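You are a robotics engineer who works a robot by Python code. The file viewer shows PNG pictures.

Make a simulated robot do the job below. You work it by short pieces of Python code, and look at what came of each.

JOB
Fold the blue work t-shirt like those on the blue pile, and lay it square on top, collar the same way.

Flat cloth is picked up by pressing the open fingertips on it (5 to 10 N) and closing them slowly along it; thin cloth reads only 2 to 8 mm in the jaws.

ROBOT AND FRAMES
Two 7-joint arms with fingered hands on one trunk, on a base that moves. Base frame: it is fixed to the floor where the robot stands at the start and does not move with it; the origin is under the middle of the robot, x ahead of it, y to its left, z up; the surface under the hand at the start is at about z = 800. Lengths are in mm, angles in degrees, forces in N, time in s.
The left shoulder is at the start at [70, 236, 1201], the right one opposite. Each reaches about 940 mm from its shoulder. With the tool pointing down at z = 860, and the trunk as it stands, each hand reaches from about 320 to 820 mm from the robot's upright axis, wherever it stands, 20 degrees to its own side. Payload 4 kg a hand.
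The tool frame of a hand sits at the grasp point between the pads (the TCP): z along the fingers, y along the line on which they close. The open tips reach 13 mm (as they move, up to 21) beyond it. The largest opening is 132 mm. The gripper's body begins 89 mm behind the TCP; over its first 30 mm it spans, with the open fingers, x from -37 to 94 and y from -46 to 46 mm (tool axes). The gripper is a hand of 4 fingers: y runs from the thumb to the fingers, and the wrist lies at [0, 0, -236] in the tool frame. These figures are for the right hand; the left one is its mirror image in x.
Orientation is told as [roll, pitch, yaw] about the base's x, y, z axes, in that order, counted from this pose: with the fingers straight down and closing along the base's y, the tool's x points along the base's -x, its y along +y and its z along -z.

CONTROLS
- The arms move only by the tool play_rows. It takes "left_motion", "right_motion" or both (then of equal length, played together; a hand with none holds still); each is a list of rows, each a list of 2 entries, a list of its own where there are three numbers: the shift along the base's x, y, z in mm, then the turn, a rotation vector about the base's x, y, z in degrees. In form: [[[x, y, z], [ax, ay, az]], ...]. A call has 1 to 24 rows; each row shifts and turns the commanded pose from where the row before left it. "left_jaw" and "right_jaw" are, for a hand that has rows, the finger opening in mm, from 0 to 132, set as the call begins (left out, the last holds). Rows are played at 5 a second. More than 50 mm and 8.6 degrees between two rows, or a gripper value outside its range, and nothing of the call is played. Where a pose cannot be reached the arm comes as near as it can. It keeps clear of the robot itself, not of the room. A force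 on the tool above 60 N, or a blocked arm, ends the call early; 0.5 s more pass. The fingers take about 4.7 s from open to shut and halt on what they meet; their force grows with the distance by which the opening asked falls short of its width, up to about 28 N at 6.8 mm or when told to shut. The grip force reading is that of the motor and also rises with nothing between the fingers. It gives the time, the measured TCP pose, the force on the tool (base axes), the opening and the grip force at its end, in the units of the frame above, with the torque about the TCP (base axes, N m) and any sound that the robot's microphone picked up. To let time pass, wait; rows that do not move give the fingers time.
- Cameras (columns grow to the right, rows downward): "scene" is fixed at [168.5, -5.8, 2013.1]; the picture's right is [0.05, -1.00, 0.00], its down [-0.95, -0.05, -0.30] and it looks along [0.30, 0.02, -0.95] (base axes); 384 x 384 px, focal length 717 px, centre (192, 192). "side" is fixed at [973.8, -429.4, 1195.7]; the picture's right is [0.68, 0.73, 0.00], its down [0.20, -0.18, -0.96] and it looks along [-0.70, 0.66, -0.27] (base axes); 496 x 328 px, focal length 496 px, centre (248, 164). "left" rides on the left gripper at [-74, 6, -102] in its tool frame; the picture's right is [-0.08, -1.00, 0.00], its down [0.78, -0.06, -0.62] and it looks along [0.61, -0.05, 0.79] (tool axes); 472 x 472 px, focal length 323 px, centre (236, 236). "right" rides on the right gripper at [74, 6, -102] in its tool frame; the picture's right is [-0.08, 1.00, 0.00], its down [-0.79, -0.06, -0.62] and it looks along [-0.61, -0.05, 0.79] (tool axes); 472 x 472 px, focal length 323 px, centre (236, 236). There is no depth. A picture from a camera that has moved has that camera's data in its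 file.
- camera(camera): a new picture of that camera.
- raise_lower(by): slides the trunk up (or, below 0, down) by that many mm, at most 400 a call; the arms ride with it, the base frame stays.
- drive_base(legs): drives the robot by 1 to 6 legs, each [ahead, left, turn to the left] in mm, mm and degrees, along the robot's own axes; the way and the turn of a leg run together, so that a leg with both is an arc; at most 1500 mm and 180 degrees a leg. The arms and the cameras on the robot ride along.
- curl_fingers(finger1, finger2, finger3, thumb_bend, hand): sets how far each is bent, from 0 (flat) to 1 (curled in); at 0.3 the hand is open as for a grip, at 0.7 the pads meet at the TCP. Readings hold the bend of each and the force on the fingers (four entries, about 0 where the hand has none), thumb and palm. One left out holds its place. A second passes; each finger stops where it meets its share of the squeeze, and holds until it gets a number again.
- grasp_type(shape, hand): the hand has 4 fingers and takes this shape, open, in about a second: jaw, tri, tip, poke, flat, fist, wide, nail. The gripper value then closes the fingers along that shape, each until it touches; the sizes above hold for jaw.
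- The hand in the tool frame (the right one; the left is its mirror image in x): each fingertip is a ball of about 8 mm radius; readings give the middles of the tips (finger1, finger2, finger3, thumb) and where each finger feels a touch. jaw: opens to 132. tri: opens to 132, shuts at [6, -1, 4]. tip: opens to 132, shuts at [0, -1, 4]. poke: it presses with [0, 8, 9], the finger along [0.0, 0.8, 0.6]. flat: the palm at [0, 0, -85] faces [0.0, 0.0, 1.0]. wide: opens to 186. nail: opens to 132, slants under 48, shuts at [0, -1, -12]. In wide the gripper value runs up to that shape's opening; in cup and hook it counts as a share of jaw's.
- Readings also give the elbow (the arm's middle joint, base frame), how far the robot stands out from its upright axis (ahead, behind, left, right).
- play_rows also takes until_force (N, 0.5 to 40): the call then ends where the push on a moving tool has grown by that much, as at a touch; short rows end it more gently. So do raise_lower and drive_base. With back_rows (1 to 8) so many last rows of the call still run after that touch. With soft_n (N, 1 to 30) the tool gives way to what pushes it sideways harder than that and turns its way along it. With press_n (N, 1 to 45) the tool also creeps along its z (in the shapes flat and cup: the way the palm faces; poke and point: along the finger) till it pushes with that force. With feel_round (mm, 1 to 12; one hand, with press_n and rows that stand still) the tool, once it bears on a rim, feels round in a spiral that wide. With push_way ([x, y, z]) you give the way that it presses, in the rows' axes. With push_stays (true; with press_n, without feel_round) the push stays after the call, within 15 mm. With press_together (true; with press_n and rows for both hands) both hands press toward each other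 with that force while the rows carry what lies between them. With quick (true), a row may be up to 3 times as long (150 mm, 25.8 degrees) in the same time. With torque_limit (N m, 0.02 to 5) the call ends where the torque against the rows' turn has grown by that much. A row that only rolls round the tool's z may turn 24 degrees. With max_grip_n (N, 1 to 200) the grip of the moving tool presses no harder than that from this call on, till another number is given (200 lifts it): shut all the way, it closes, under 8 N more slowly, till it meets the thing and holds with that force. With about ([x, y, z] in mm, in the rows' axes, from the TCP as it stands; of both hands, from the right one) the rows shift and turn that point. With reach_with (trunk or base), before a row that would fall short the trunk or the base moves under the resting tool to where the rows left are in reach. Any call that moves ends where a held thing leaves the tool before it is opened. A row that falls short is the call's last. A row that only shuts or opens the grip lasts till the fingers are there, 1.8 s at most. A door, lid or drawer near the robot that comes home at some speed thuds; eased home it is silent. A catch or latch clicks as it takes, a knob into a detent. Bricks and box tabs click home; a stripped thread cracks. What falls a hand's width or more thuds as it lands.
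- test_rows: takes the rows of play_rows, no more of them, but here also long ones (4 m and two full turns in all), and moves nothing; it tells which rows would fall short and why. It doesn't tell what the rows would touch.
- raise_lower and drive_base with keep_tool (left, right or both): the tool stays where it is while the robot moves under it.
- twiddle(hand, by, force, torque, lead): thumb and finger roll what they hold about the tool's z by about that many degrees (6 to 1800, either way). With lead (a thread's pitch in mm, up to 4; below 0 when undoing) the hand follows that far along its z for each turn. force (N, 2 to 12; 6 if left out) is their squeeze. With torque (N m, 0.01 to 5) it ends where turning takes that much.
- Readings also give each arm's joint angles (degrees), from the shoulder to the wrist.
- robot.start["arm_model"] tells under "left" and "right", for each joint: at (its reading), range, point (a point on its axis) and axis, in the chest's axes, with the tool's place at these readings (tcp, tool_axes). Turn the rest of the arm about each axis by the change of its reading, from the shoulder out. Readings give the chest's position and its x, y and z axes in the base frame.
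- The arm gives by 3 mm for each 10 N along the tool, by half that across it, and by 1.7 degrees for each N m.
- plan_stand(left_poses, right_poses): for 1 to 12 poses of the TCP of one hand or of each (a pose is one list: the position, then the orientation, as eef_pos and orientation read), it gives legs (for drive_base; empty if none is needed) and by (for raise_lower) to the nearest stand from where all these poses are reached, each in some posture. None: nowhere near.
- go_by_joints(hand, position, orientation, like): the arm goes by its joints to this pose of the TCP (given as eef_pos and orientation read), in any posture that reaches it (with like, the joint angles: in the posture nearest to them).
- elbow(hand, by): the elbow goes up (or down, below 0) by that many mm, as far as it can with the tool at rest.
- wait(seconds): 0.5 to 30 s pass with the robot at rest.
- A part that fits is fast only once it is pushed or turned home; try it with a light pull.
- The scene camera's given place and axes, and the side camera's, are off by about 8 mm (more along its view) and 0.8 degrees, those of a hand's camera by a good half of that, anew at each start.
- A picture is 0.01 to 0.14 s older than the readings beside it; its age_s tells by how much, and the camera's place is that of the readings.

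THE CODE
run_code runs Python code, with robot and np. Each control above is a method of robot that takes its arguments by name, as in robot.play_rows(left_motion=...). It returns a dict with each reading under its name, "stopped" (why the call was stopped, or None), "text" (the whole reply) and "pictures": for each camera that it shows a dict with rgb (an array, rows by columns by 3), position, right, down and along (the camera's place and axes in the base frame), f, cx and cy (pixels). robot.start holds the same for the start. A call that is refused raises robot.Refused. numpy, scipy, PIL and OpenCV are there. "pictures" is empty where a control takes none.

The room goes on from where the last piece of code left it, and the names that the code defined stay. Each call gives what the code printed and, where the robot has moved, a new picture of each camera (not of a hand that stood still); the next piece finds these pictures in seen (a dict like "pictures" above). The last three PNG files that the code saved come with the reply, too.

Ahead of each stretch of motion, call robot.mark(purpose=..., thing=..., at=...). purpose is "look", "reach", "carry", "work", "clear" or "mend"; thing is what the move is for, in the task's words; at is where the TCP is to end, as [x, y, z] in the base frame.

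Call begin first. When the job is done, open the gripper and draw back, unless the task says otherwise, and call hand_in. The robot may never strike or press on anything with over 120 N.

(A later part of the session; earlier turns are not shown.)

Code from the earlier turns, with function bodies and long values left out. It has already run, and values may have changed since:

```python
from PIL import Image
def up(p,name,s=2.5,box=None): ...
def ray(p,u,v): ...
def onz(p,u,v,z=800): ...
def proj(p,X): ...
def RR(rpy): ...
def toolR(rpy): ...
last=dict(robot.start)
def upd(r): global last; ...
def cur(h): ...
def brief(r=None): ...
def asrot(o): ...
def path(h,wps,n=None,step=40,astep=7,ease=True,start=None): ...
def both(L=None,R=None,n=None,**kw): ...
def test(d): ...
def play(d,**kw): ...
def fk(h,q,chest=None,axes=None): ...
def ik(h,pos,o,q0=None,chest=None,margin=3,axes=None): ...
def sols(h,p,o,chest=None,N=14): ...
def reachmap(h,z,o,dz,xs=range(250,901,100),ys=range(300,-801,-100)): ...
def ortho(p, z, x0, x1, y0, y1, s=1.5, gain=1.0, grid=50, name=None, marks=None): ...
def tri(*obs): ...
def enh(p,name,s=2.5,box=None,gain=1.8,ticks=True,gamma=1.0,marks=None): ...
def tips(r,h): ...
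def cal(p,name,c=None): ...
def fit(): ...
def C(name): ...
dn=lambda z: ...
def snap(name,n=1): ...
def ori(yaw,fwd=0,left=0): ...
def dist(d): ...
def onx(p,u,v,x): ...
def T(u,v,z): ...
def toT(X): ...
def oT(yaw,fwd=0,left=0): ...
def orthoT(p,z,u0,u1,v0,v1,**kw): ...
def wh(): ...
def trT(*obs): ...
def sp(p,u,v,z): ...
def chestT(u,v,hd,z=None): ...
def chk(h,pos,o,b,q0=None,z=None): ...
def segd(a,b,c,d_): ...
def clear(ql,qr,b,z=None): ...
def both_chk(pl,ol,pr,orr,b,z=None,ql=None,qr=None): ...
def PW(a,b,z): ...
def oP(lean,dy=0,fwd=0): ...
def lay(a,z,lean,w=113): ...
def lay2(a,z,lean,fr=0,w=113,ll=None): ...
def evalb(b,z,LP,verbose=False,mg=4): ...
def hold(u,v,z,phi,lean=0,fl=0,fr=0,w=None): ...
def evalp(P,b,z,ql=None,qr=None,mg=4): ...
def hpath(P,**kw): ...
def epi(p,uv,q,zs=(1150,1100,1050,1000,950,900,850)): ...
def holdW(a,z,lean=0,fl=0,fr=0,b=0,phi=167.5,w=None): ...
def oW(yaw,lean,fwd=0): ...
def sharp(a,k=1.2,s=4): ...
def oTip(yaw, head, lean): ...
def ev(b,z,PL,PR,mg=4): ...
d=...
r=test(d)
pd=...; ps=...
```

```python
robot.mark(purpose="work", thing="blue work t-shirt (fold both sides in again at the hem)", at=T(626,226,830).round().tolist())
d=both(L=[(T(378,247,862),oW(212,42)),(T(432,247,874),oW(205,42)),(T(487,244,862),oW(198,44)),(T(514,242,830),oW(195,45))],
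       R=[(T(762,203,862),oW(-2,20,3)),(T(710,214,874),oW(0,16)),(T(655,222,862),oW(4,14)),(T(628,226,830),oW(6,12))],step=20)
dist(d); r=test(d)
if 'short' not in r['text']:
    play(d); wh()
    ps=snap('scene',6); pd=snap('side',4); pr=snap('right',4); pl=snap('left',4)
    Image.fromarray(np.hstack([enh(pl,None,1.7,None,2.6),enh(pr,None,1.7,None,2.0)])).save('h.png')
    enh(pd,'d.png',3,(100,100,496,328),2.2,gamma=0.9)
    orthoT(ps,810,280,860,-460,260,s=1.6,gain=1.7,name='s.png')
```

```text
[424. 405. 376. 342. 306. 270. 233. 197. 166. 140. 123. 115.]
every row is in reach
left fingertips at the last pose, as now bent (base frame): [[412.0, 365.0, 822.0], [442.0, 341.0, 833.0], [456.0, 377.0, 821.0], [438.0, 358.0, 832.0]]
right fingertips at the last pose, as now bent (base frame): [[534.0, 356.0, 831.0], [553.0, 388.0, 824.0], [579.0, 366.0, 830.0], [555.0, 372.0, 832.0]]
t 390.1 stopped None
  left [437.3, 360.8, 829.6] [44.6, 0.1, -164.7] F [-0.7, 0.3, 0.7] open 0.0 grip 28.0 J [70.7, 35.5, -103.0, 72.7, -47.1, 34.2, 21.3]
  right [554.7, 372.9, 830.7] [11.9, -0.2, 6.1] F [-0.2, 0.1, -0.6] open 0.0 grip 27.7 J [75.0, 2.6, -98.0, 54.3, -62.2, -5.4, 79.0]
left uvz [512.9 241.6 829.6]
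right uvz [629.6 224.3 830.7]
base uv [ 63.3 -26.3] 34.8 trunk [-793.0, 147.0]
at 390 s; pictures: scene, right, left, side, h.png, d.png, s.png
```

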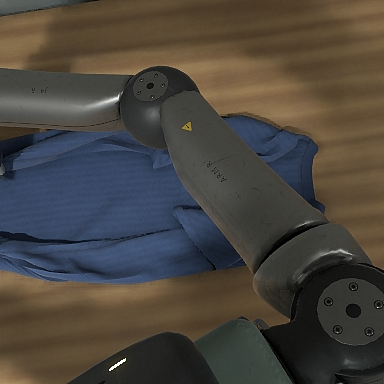

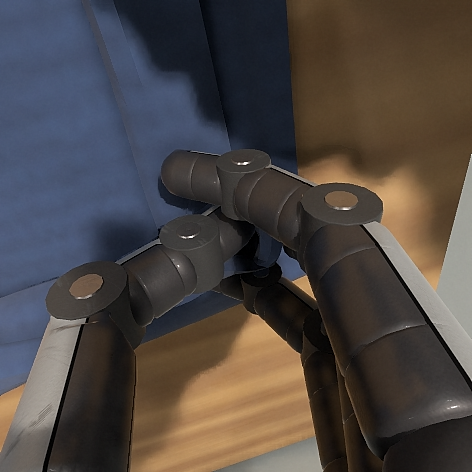

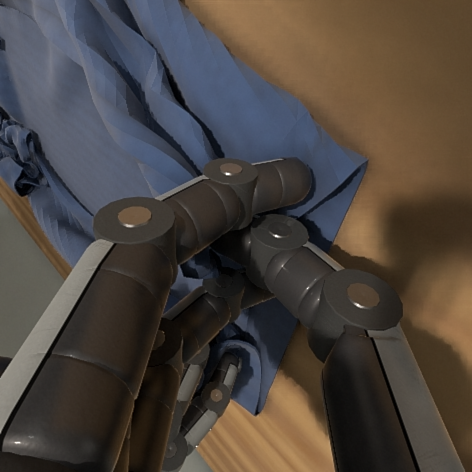

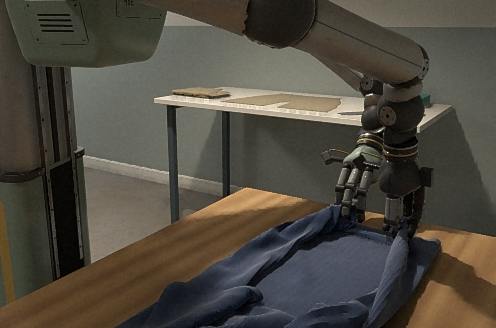

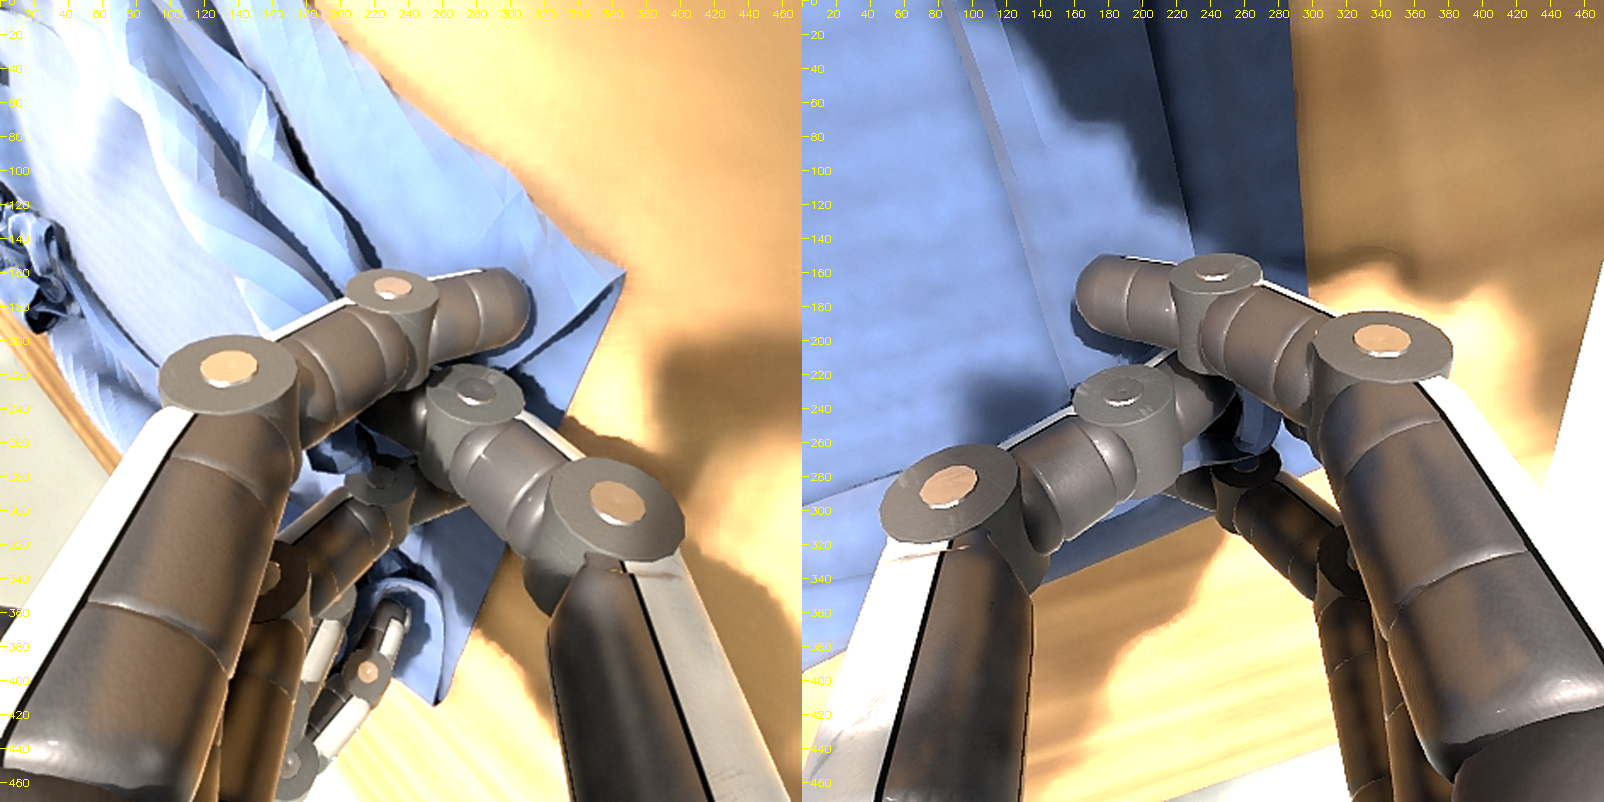

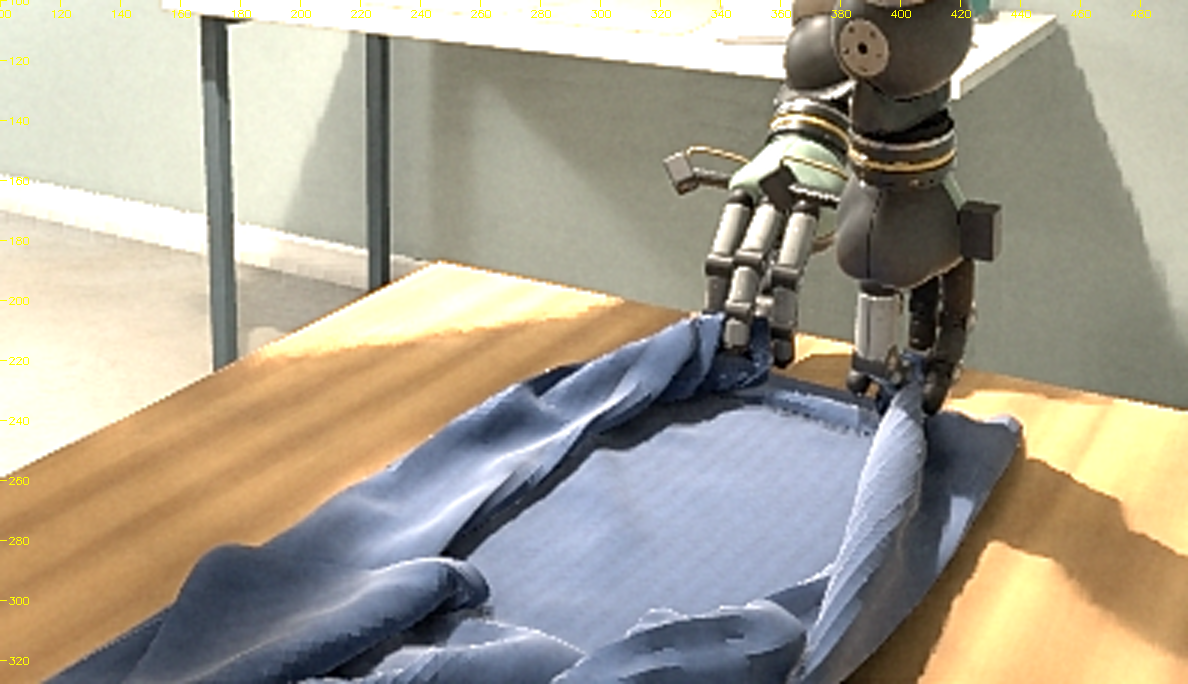

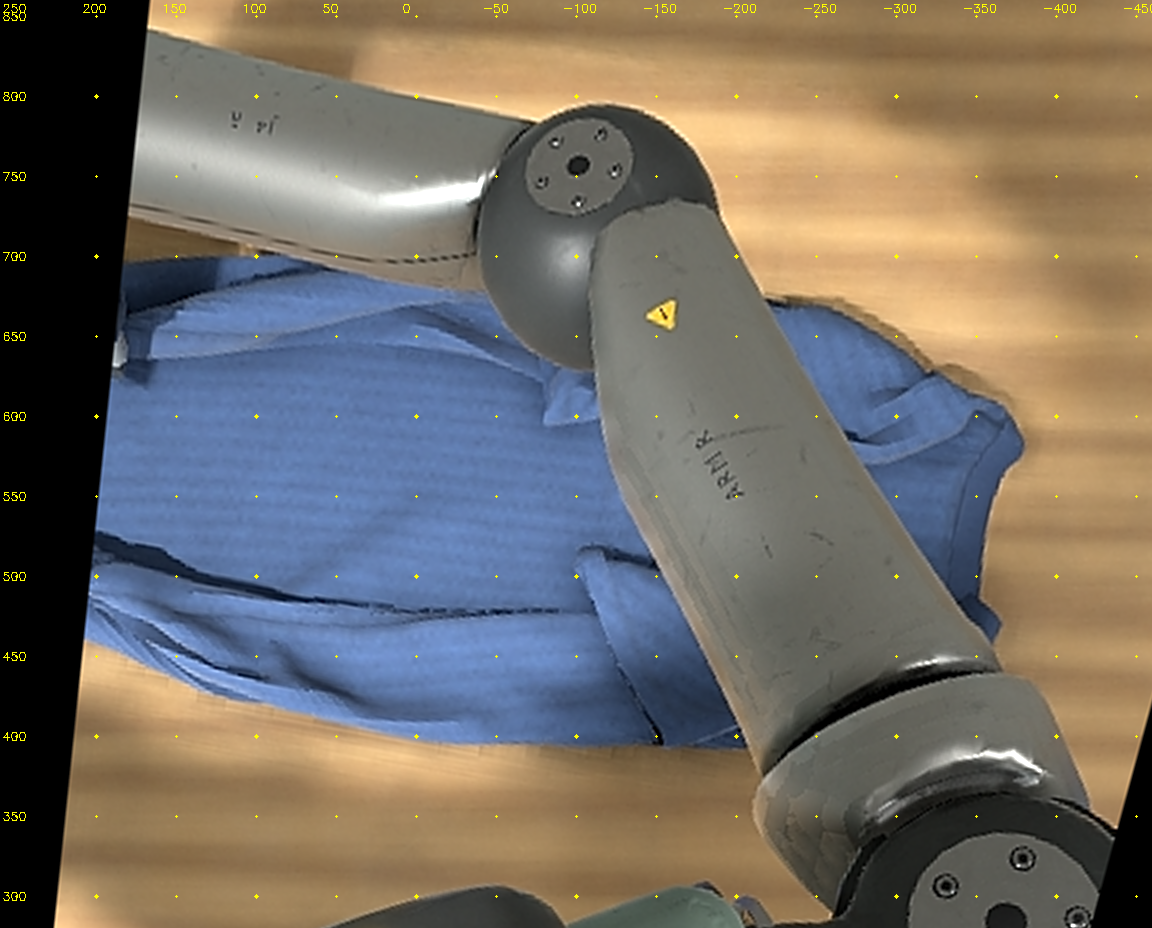

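```python
robot.mark(purpose="clear", thing="blue work t-shirt (hem corners)", at=T(588,-154,1000).round().tolist())
d=both(L=[(T(511,256,836),None)],R=[(T(630,240,834),None)],n=7,ease=False)
play(d,left_jaw=36,right_jaw=36)
def BW(a,l,z):
    b=last['robot x, y, heading']; c,s=np.cos(np.radians(b[2])),np.sin(np.radians(b[2]))
    return np.array([b[0]+a*c-l*s,b[1]+a*s+l*c,z])
d=both(L=[(T(505,282,870),None),(T(440,360,960),oW(200,30)),(BW(420,390,1010),oW(205,10))],
       R=[(T(632,246,885),None),(T(640,130,975),oW(25,6)),(BW(450,-300,1010),oW(70,0))],step=44,astep=8)
r=test(d)
if 'short' not in r['text']:
    play(d,left_jaw=60,right_jaw=60)
    robot.mark(purpose="mend", thing="blue work t-shirt (sleeves and far shoulder)", at=T(500,-520,1010).round().tolist())
    r=upd(robot.drive_base(legs=[[-46,-190,-20]])); wh()
    ps=snap('scene',16); pd=snap('side',4)
    enh(pd,'d.png',3,(40,150,496,328),2.2,gamma=0.9)
    Image.fromarray(sharp(orthoT(ps,815,300,780,-460,260,s=2.2,gain=1.9),0.6,5)).save('s.png')
```

```text
t 392.0 stopped None
  left [431.7, 373.6, 835.1] [44.8, -0.2, -164.8] F [-0.7, 0.0, 0.6] open 35.7 grip 0.1 J [71.6, 36.5, -103.4, 72.2, -48.2, 35.9, 20.1]
  right [551.5, 388.9, 834.6] [11.9, -0.2, 6.1] F [-0.6, 0.2, -0.9] open 36.5 grip 0.0 J [75.3, -0.7, -98.1, 49.6, -62.6, -4.1, 78.0]
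every row is in reach
left fingertips at the last pose, as now bent (base frame): [[180.0, 517.0, 1010.0], [201.0, 526.0, 1010.0], [222.0, 536.0, 1010.0], [179.0, 574.0, 1003.0]]
right fingertips at the last pose, as now bent (base frame): [[577.0, -13.0, 1005.0], [584.0, 9.0, 1005.0], [592.0, 31.0, 1005.0], [635.0, -9.0, 1006.0]]
t 395.4 stopped None
  left [189.9, 550.0, 1009.8] [10.0, -0.1, -155.3] F [-0.2, -0.2, 0.9] open 59.9 grip 0.1 J [108.5, 77.7, -110.0, 113.6, -82.4, 11.7, 25.9]
  right [608.8, -0.1, 1010.2] [0.3, -0.2, 69.8] F [-0.6, -0.2, -1.0] open 59.5 grip 0.1 J [116.1, 56.2, -121.6, 119.6, -74.4, 7.7, 25.4]
left uvz [ 470.2  171.8 1010.5]
right uvz [ 505.9 -518.4 1010.2]
base uv [  49.6 -223.7] 14.8 trunk [-793.0, 147.0]
at 398 s; pictures: scene, right, left, side, d.png, s.png
```

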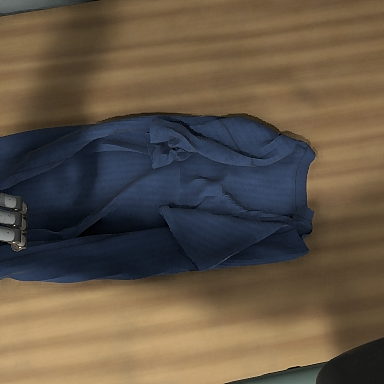

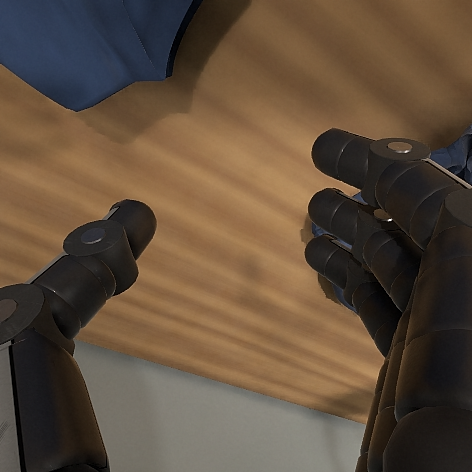

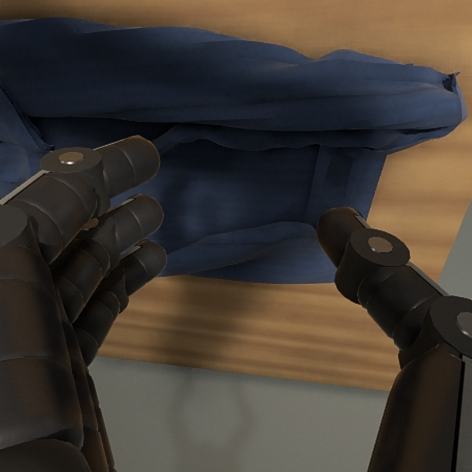

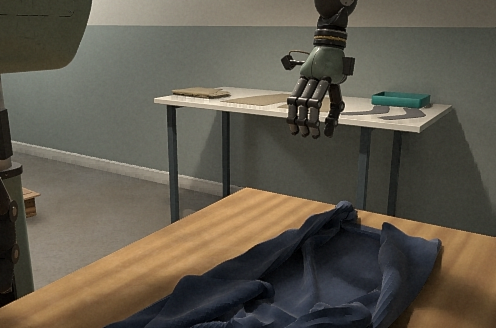

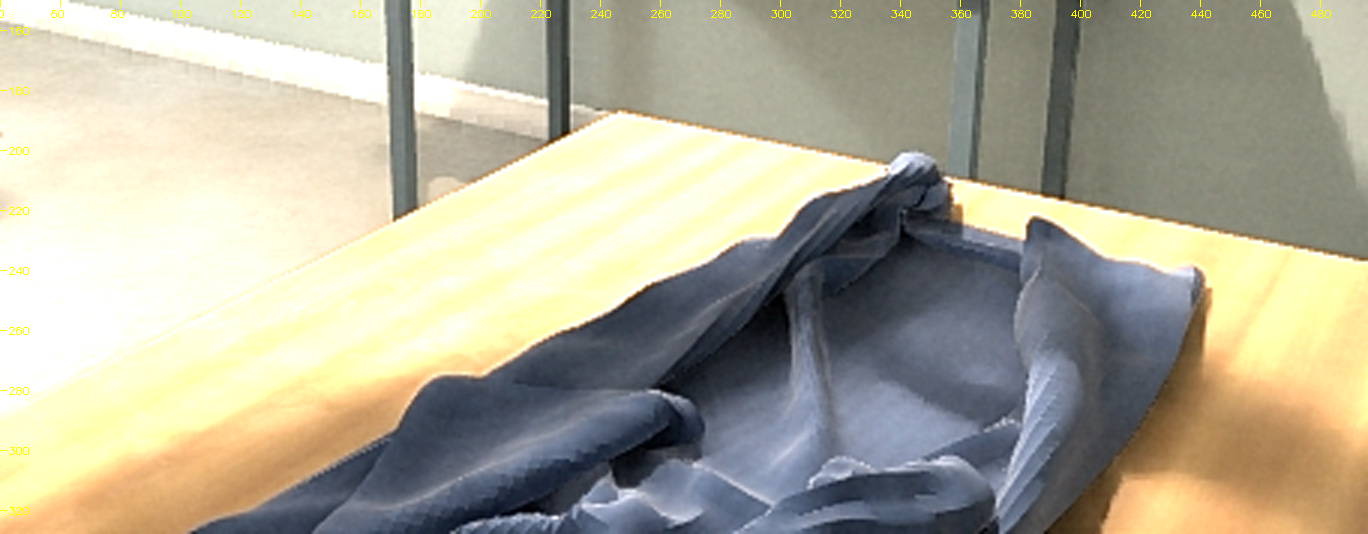

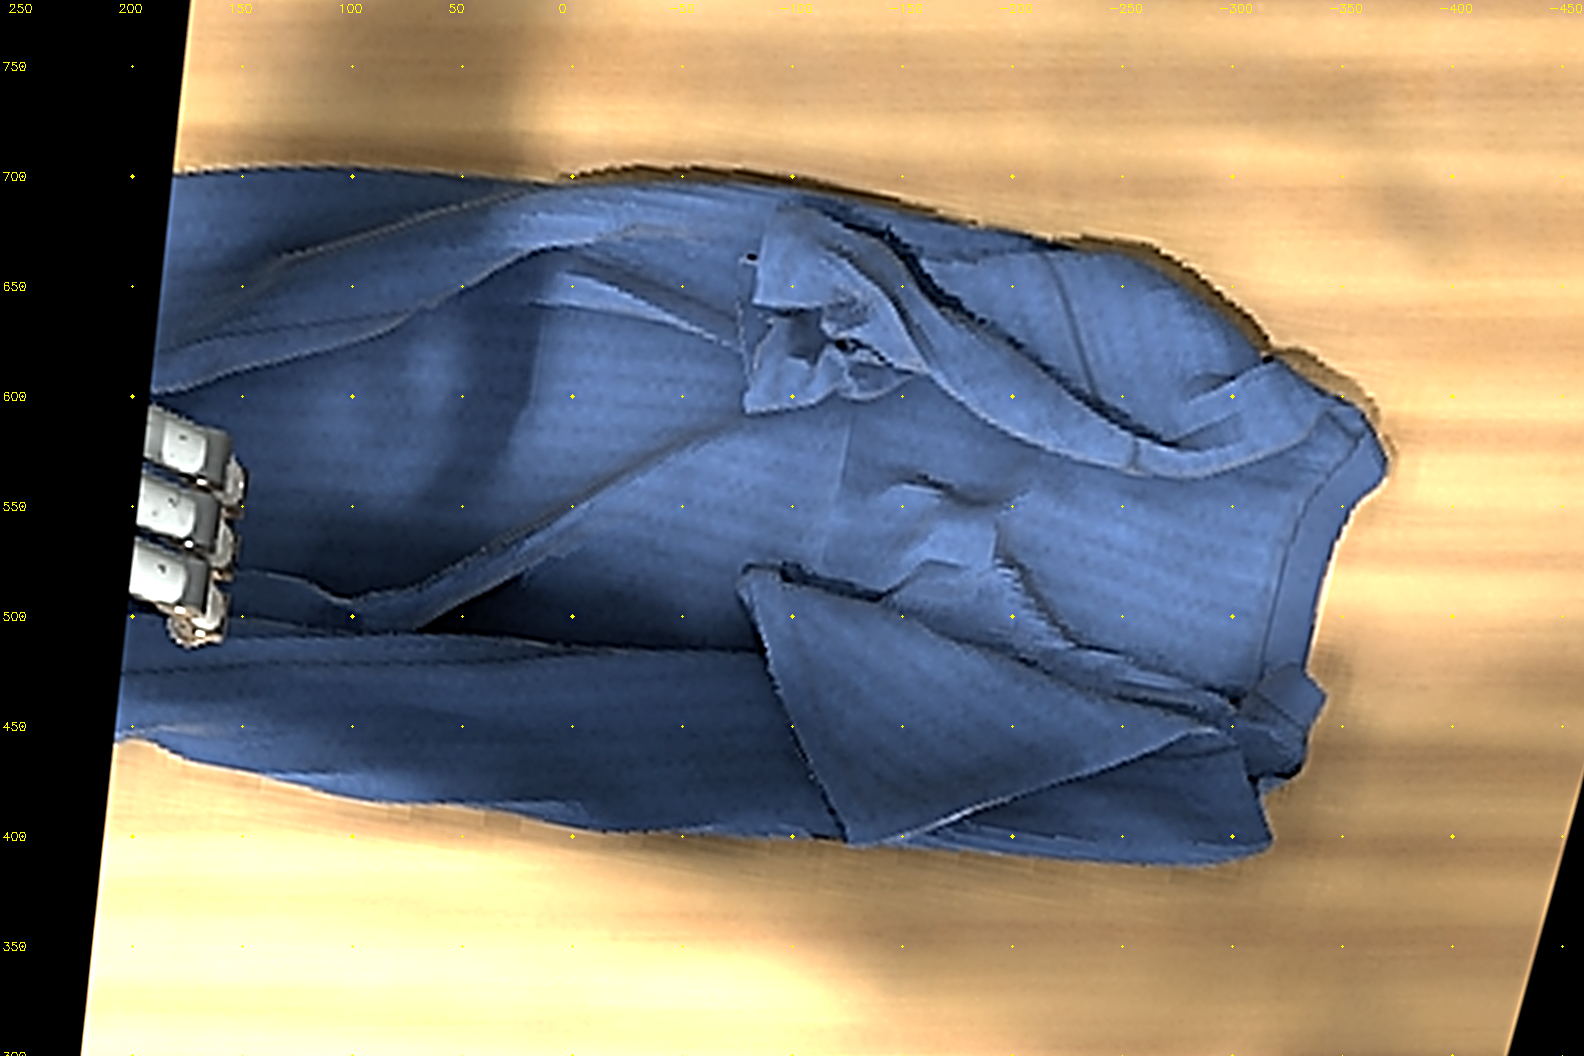

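```python
pl=snap('left',10); pd=snap('side',10)
Image.fromarray(sharp(orthoT(pl,815,380,760,0,360,s=3,gain=3.4),0.6,5)).save('o.png')
Image.fromarray(sharp(enh(pl,None,5,(220,20,472,300),3.6,gamma=0.9),0.6,5)).save('l.png')
Image.fromarray(sharp(enh(pd,None,7,(270,185,450,300),2.4,gamma=0.9),0.6,5)).save('d.png')
print(toT(tri((pl,458,78),(pd,345,201))[0]),tri((pl,458,78),(pd,345,201))[1])
```

```text
[469.3 312.7 824.7] [8.6, 8.6]
at 398 s; pictures: o.png, l.png, d.png
```

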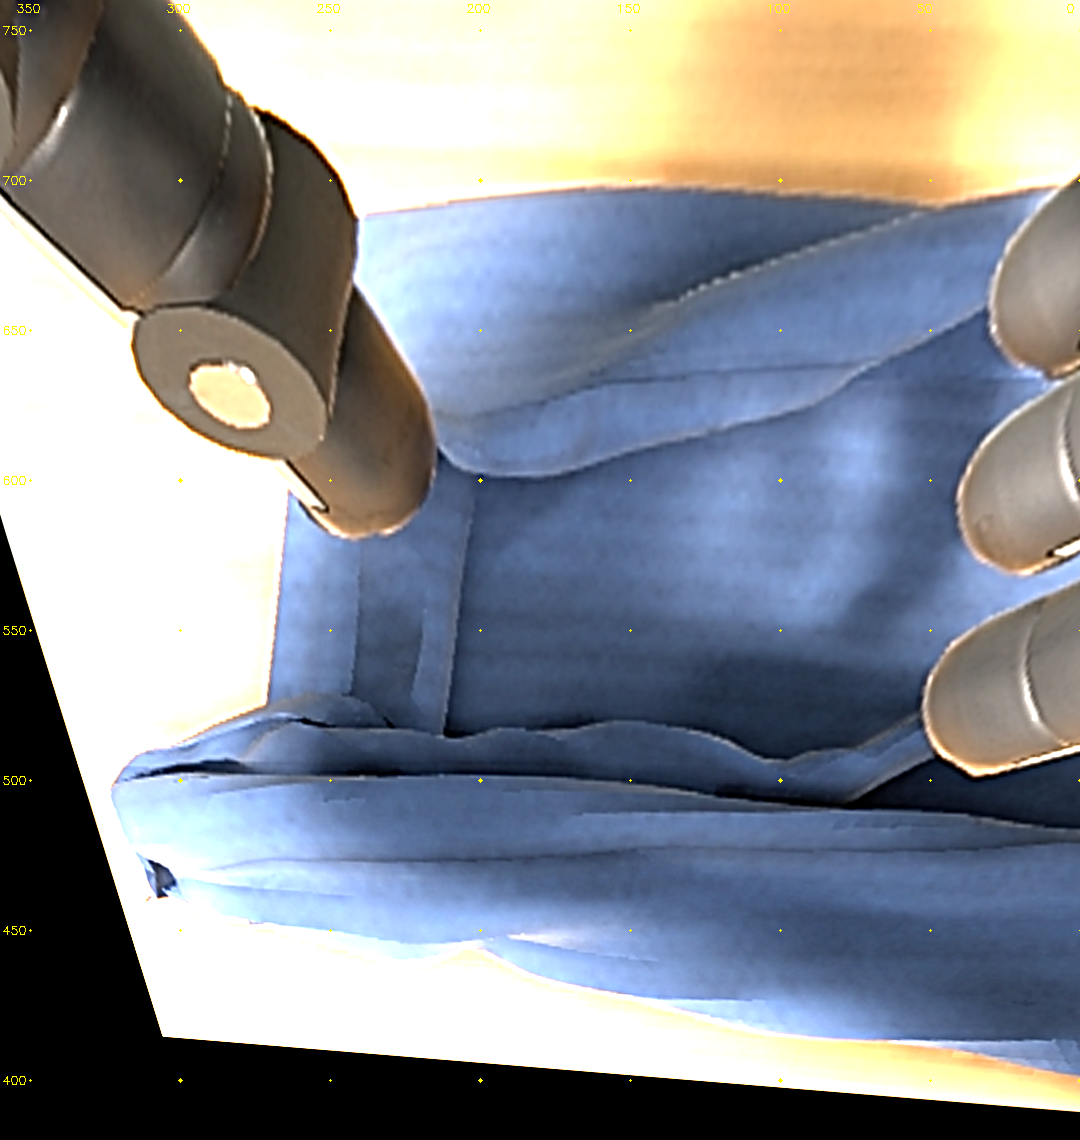

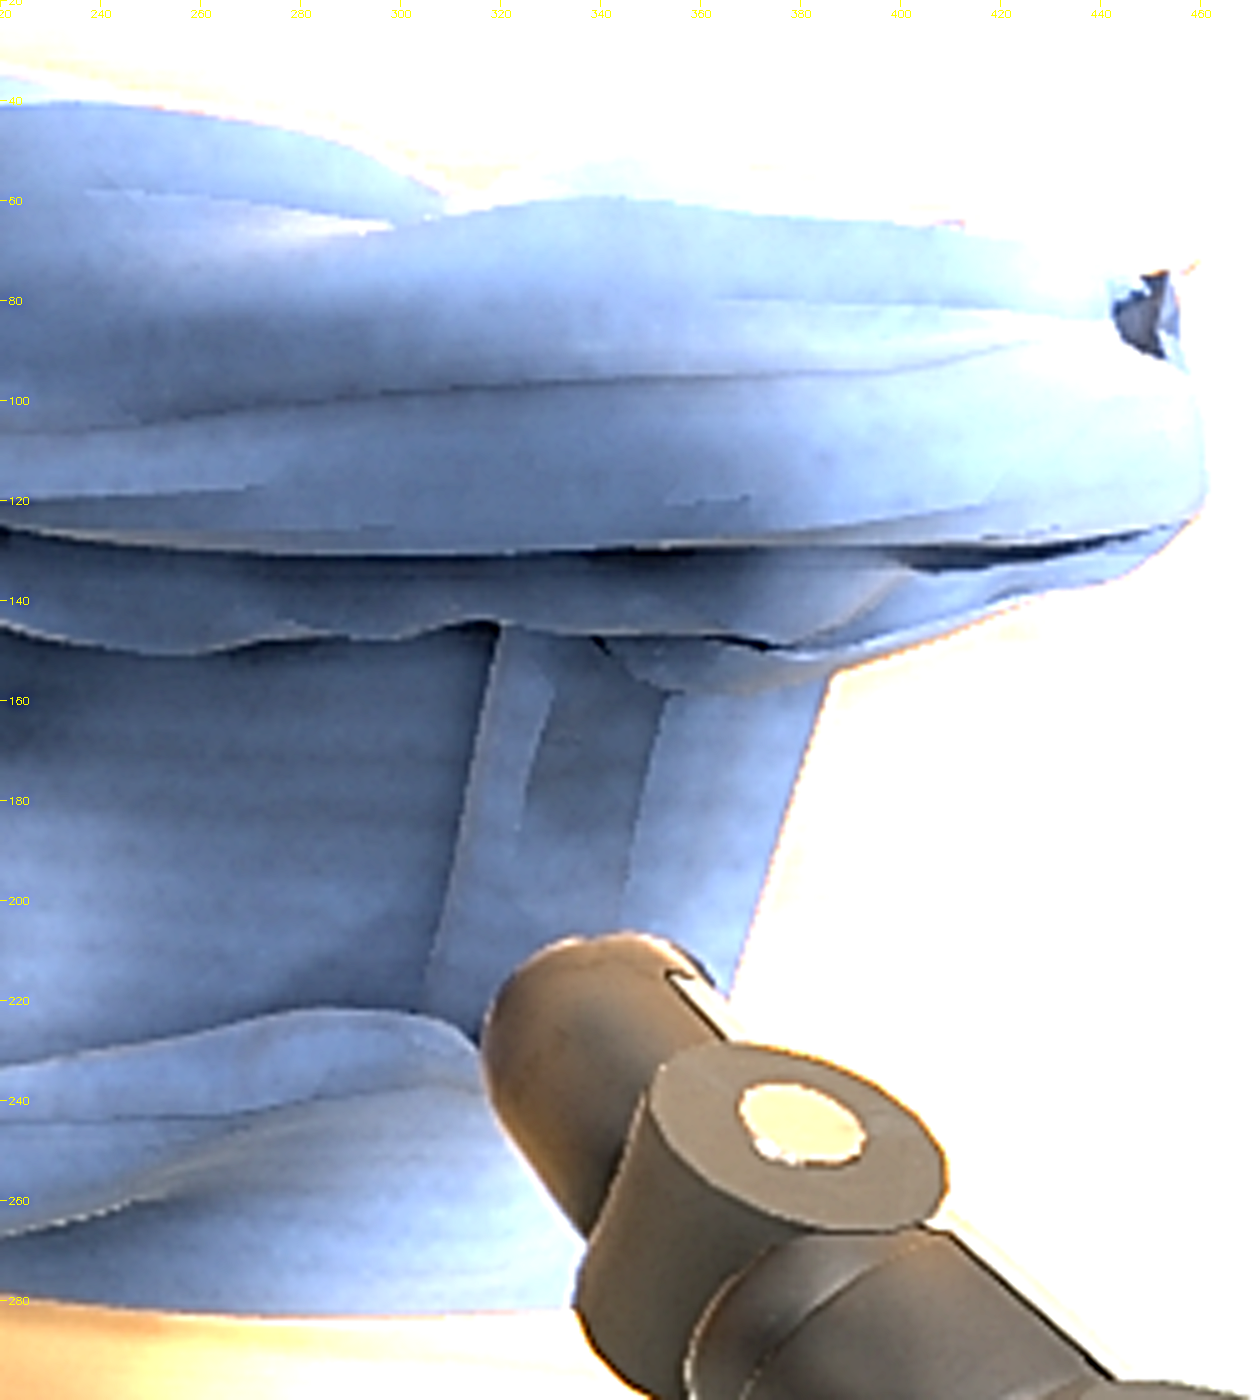

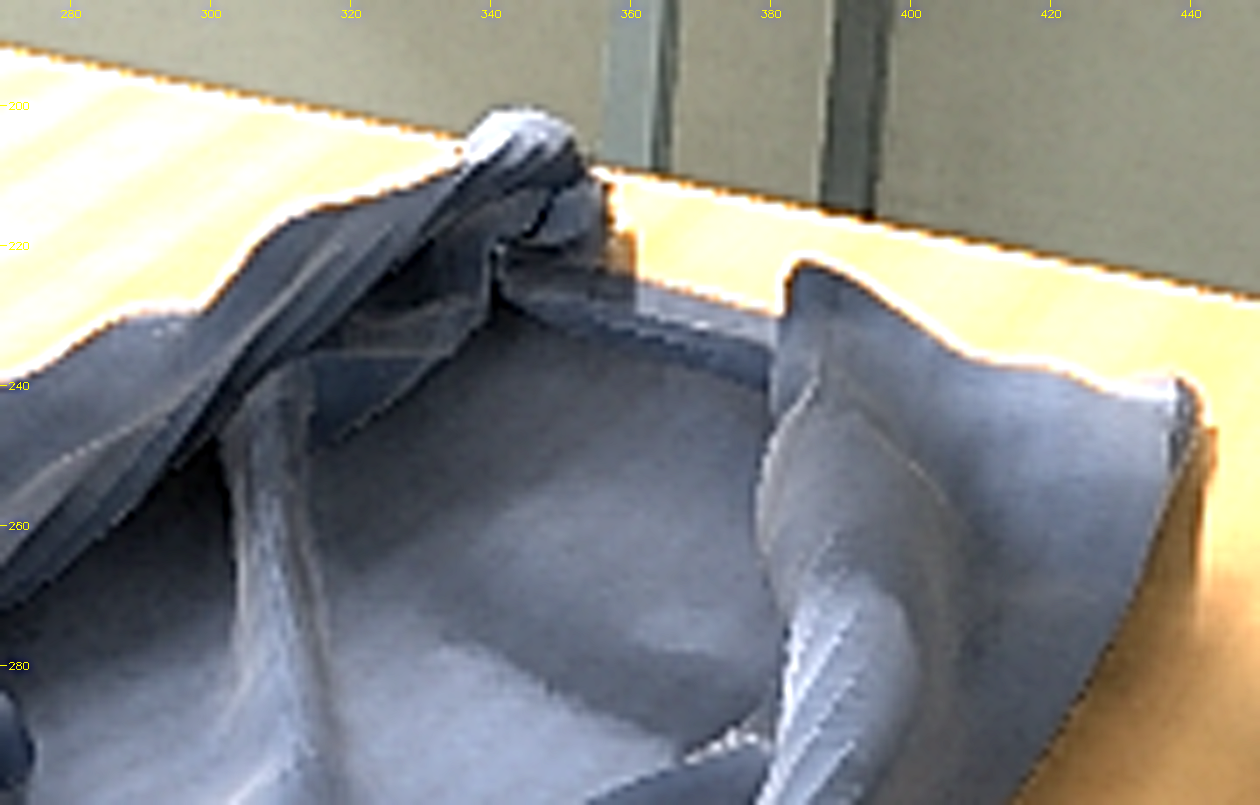

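```python
ps=snap('scene',16)
def sideh(uv,uu=None,vv=None):
    o,dd=ray(pd,*uv); o=toT(o); dd=toT(dd)
    t=(uu-o[0])/dd[0] if uu is not None else (vv-o[1])/dd[1]
    return (o+dd*t).round(0)
print('near corner top',[sideh((344,201),uu=u) for u in (470,485,500)])
print('near ridge',[sideh((312,216),uu=u) for u in (450,470,490)],[sideh((288,230),uu=u) for u in (430,450,470)])
print('far corner',[sideh((385,222),uu=u) for u in (610,625,640)])
print('far fold corner',[sideh((440,240),uu=u) for u in (685,695)])
print('near sleeve tip',tri((pd,271,286),(ps,160,208)),toT(tri((pd,271,286),(ps,160,208))[0]))
print('near sleeve corner',toT(tri((pd,186,275),(ps,200,270))[0]),tri((pd,186,275),(ps,200,270))[1])
print('rose',toT(tri((pd,318,303),(ps,152,167))[0]),tri((pd,318,303),(ps,152,167))[1],toT(tri((pd,358,303),(ps,152,125))[0]))
Image.fromarray(sharp(enh(ps,None,8,(140,105,330,280),2.2),0.8,6)).save('s.png')
```

```text
near corner top [array([470., 327., 823.]), array([485., 288., 838.]), array([500., 248., 853.])]
near ridge [array([450., 205., 825.]), array([470., 161., 844.]), array([490., 117., 863.])] [array([430., 140., 813.]), array([450., 101., 832.]), array([470.,  62., 851.])]
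far corner [array([610., 163., 861.]), array([625., 110., 883.]), array([640.,  56., 905.])]
far fold corner [array([685., 278., 800.]), array([695., 218., 826.])]
near sleeve tip (array([519.8,  51.5, 822.6]), [0.3, 0.3]) [516.4 -78.5 822.6]
near sleeve corner [ 394.7 -126.6  828.2] [1.1, 1.1]
rose [593.8 -78.1 819.1] [1.4, 1.4] [658.5 -91.7 847.8]
at 398 s; pictures: s.png
```

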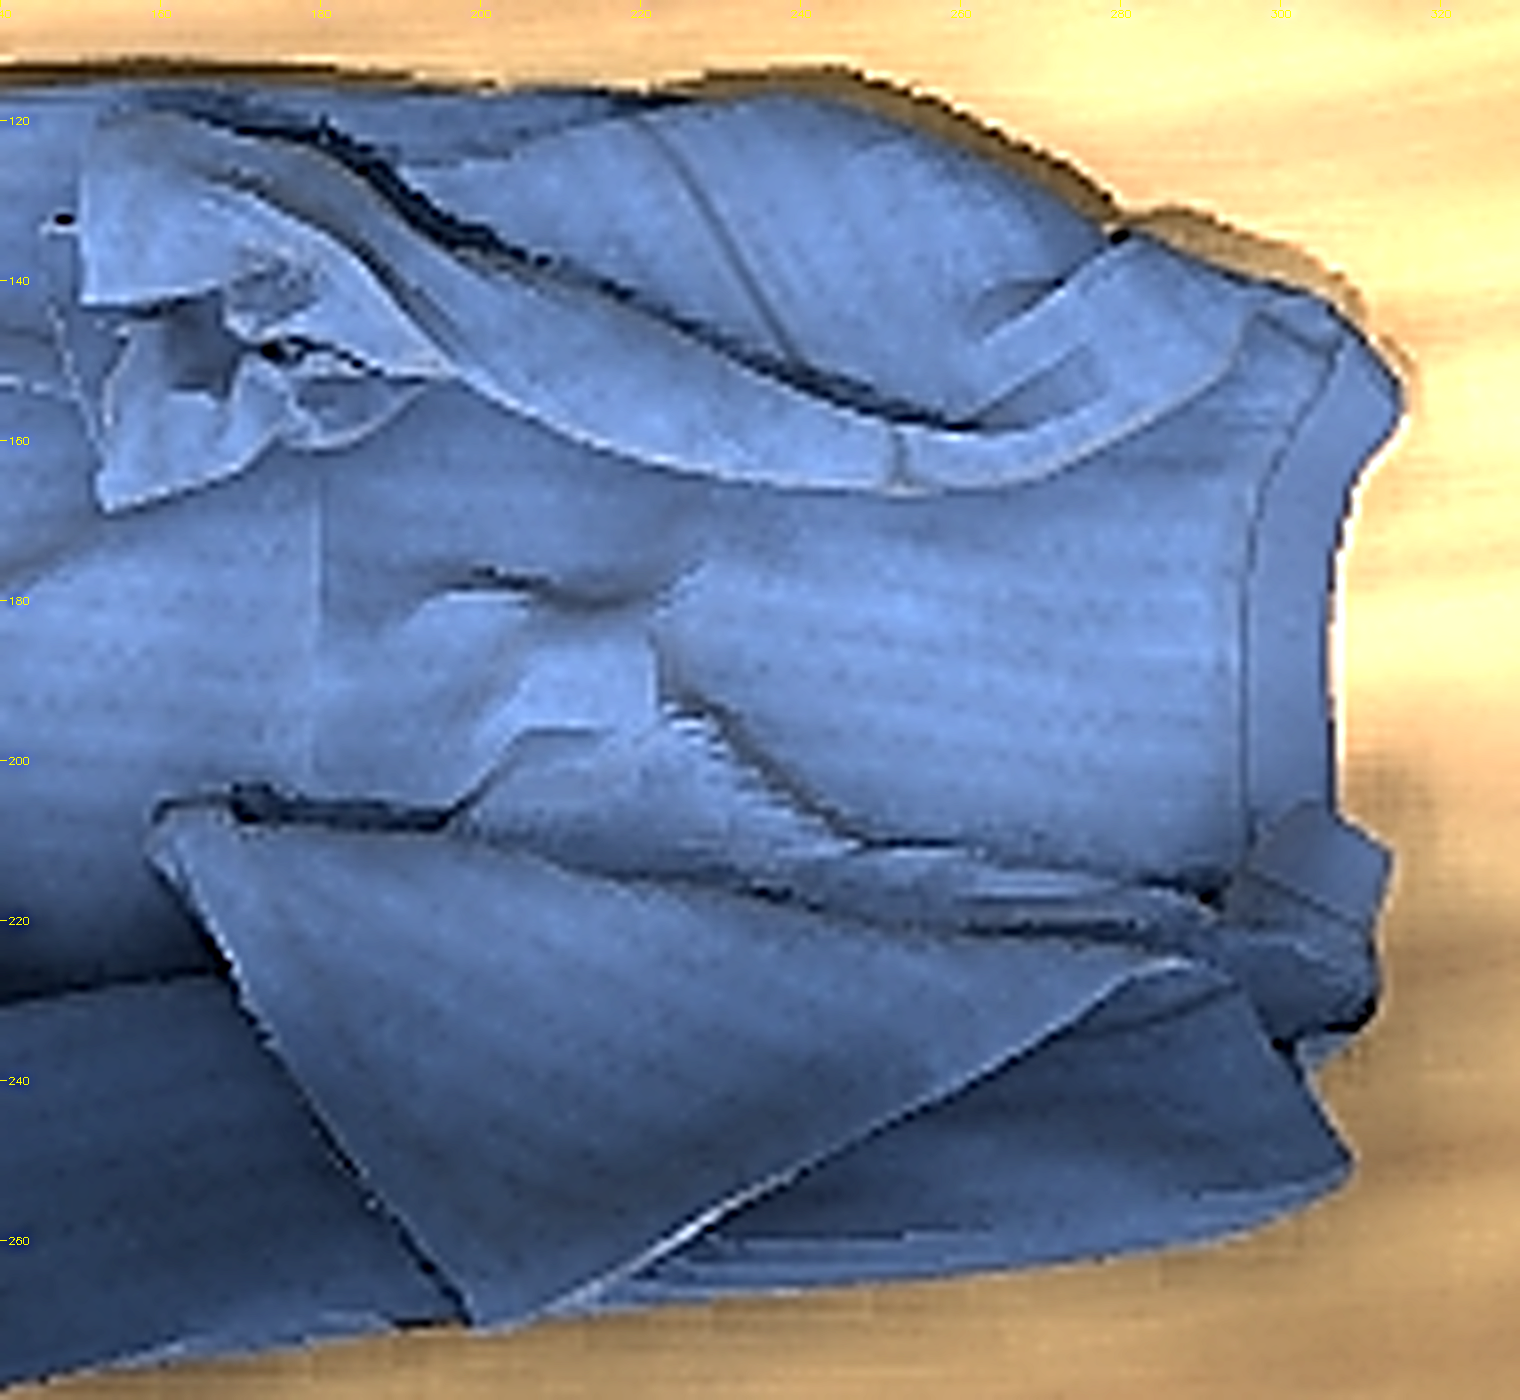

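```python
robot.mark(purpose="mend", thing="blue work t-shirt (near hem corner)", at=T(478,292,828).round().tolist())
d=both(L=[(T(476,255,965),oT(130,0,-5)),(T(480,300,905),oT(95,0,0))],step=36,astep=8)
r=test(d)
if 'short' not in r['text']:
    play(d,left_jaw=70)
    pl=snap('left',8); ps=snap('scene',8)
    Image.fromarray(sharp(enh(pl,None,3,(0,0,472,400),2.6),0.6,4)).save('l.png')
    Image.fromarray(sharp(orthoT(ps,820,360,760,-200,240,s=2.6,gain=1.9),0.6,5)).save('s.png')
```

```text
every row is in reach
left fingertips at the last pose, as now bent (base frame): [[347.0, 420.0, 900.0], [355.0, 398.0, 900.0], [362.0, 377.0, 900.0], [427.0, 424.0, 902.0]]
t 400.4 stopped None
  left [390.4, 410.4, 904.3] [0.2, 0.1, 109.3] F [-0.5, -0.1, 0.5] open 69.0 grip 0.1 J [99.9, 78.3, -119.4, 96.2, -70.2, 0.0, -68.0]
  right [617.8, -375.7, 1010.6] [0.2, -0.1, 49.7] F [-0.7, 0.0, -0.9] open 59.5 grip 0.1 J [116.0, 56.1, -121.6, 119.6, -74.4, 7.7, 25.6]
at 400 s; pictures: scene, left, side, l.png, s.png
```

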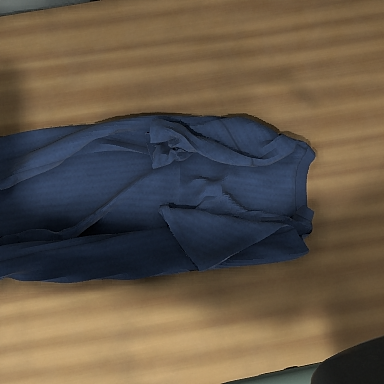

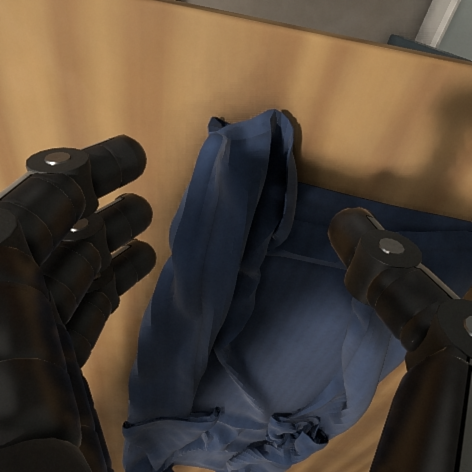

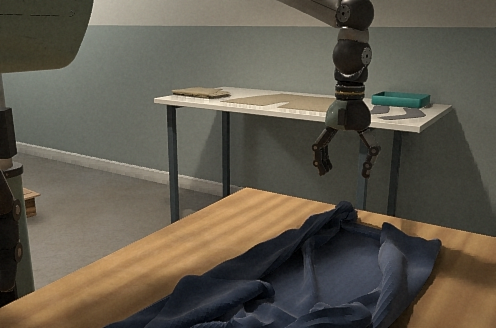

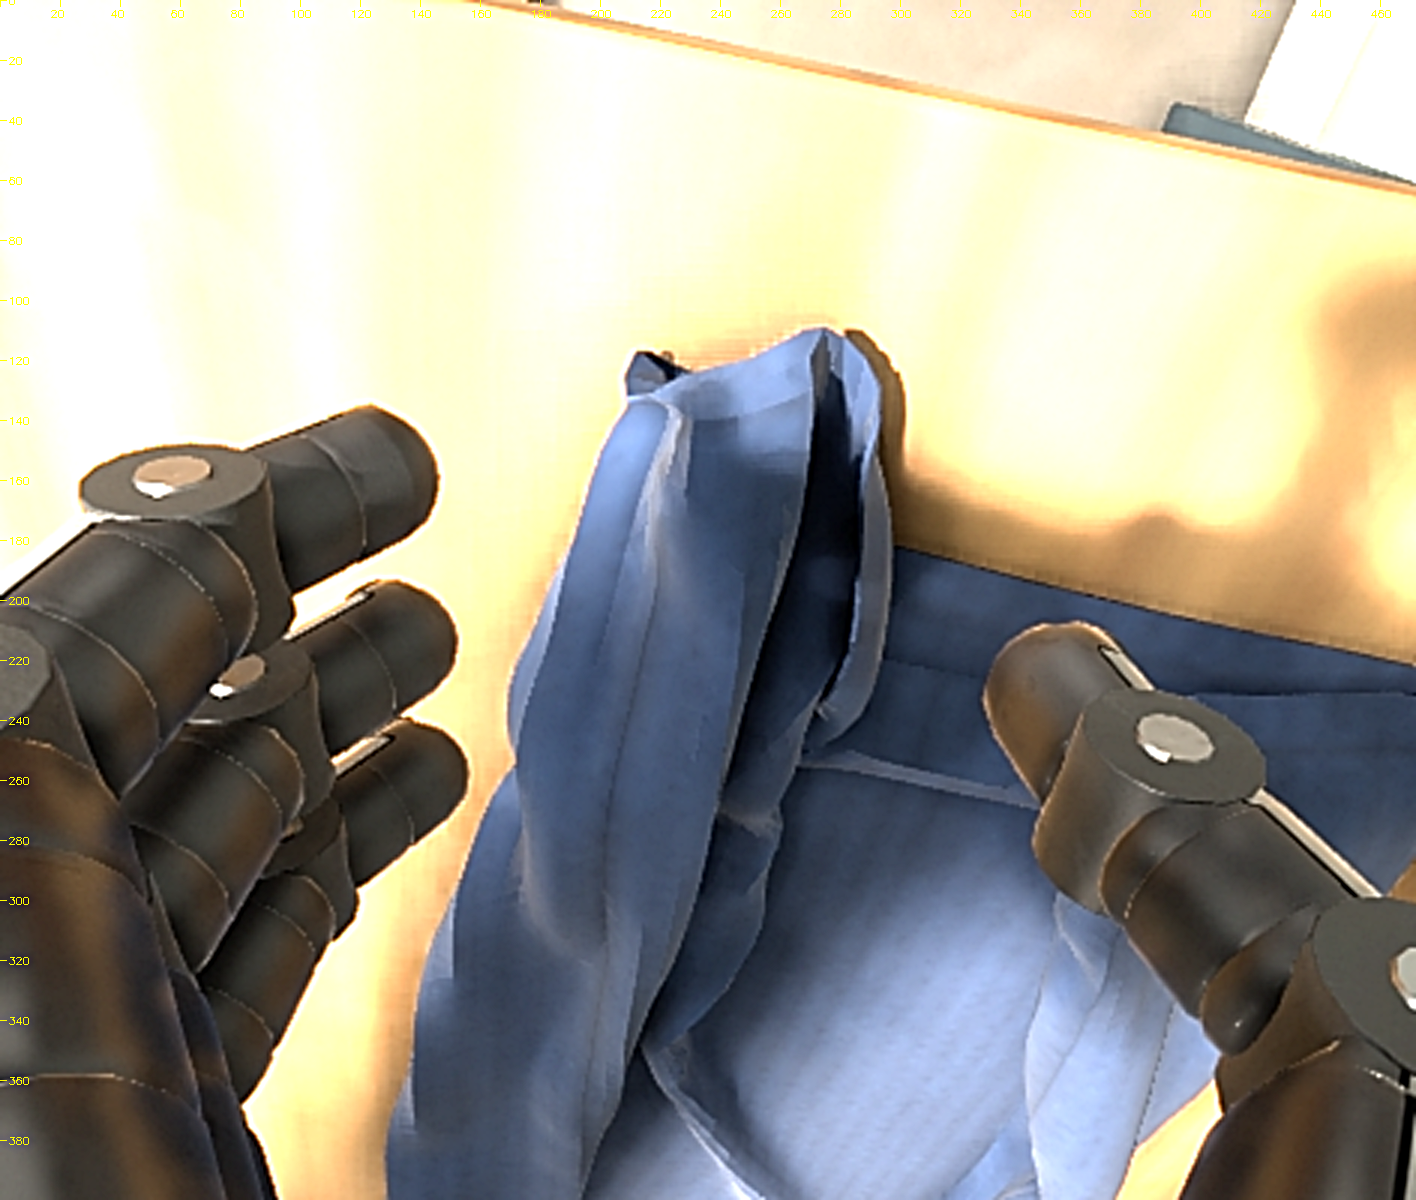

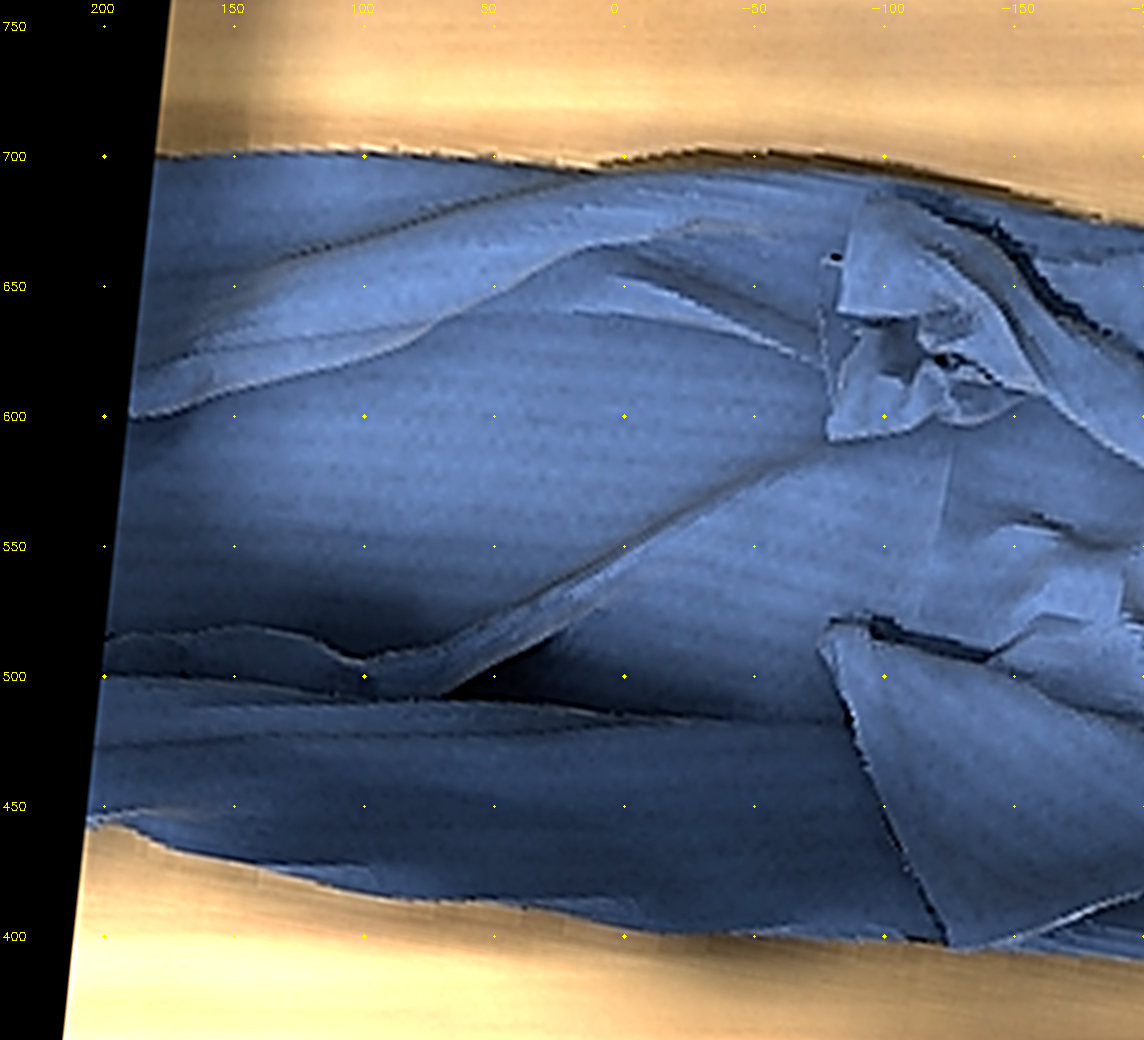

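```python
for uv in((228,135),(218,180),(205,270),(275,112),(213,120)):
    print(uv,[toT(onz(pl,*uv,z)).round(0).tolist() for z in (820,830,840)])
for uv in((228,135),(250,135),(275,112)):
    X,e=tri((pl,*uv),(pd,344,202)); print(toT(X),e)
```

```text
(228, 135) [[474.0, 302.0, 820.0], [473.0, 306.0, 830.0], [473.0, 310.0, 840.0]]
(218, 180) [[472.0, 272.0, 820.0], [472.0, 277.0, 830.0], [471.0, 283.0, 840.0]]
(205, 270) [[472.0, 190.0, 820.0], [472.0, 200.0, 830.0], [472.0, 210.0, 840.0]]
(275, 112) [[498.0, 320.0, 820.0], [496.0, 322.0, 830.0], [494.0, 325.0, 840.0]]
(213, 120) [[464.0, 309.0, 820.0], [464.0, 313.0, 830.0], [464.0, 316.0, 840.0]]
[475.6 306.2 828.9] [2.4, 2.4]
[482.  306.3 829.3] [3.7, 3.7]
[486.  317.4 826.8] [11.3, 11.3]
at 400 s; pictures: none, as the robot has not moved
```

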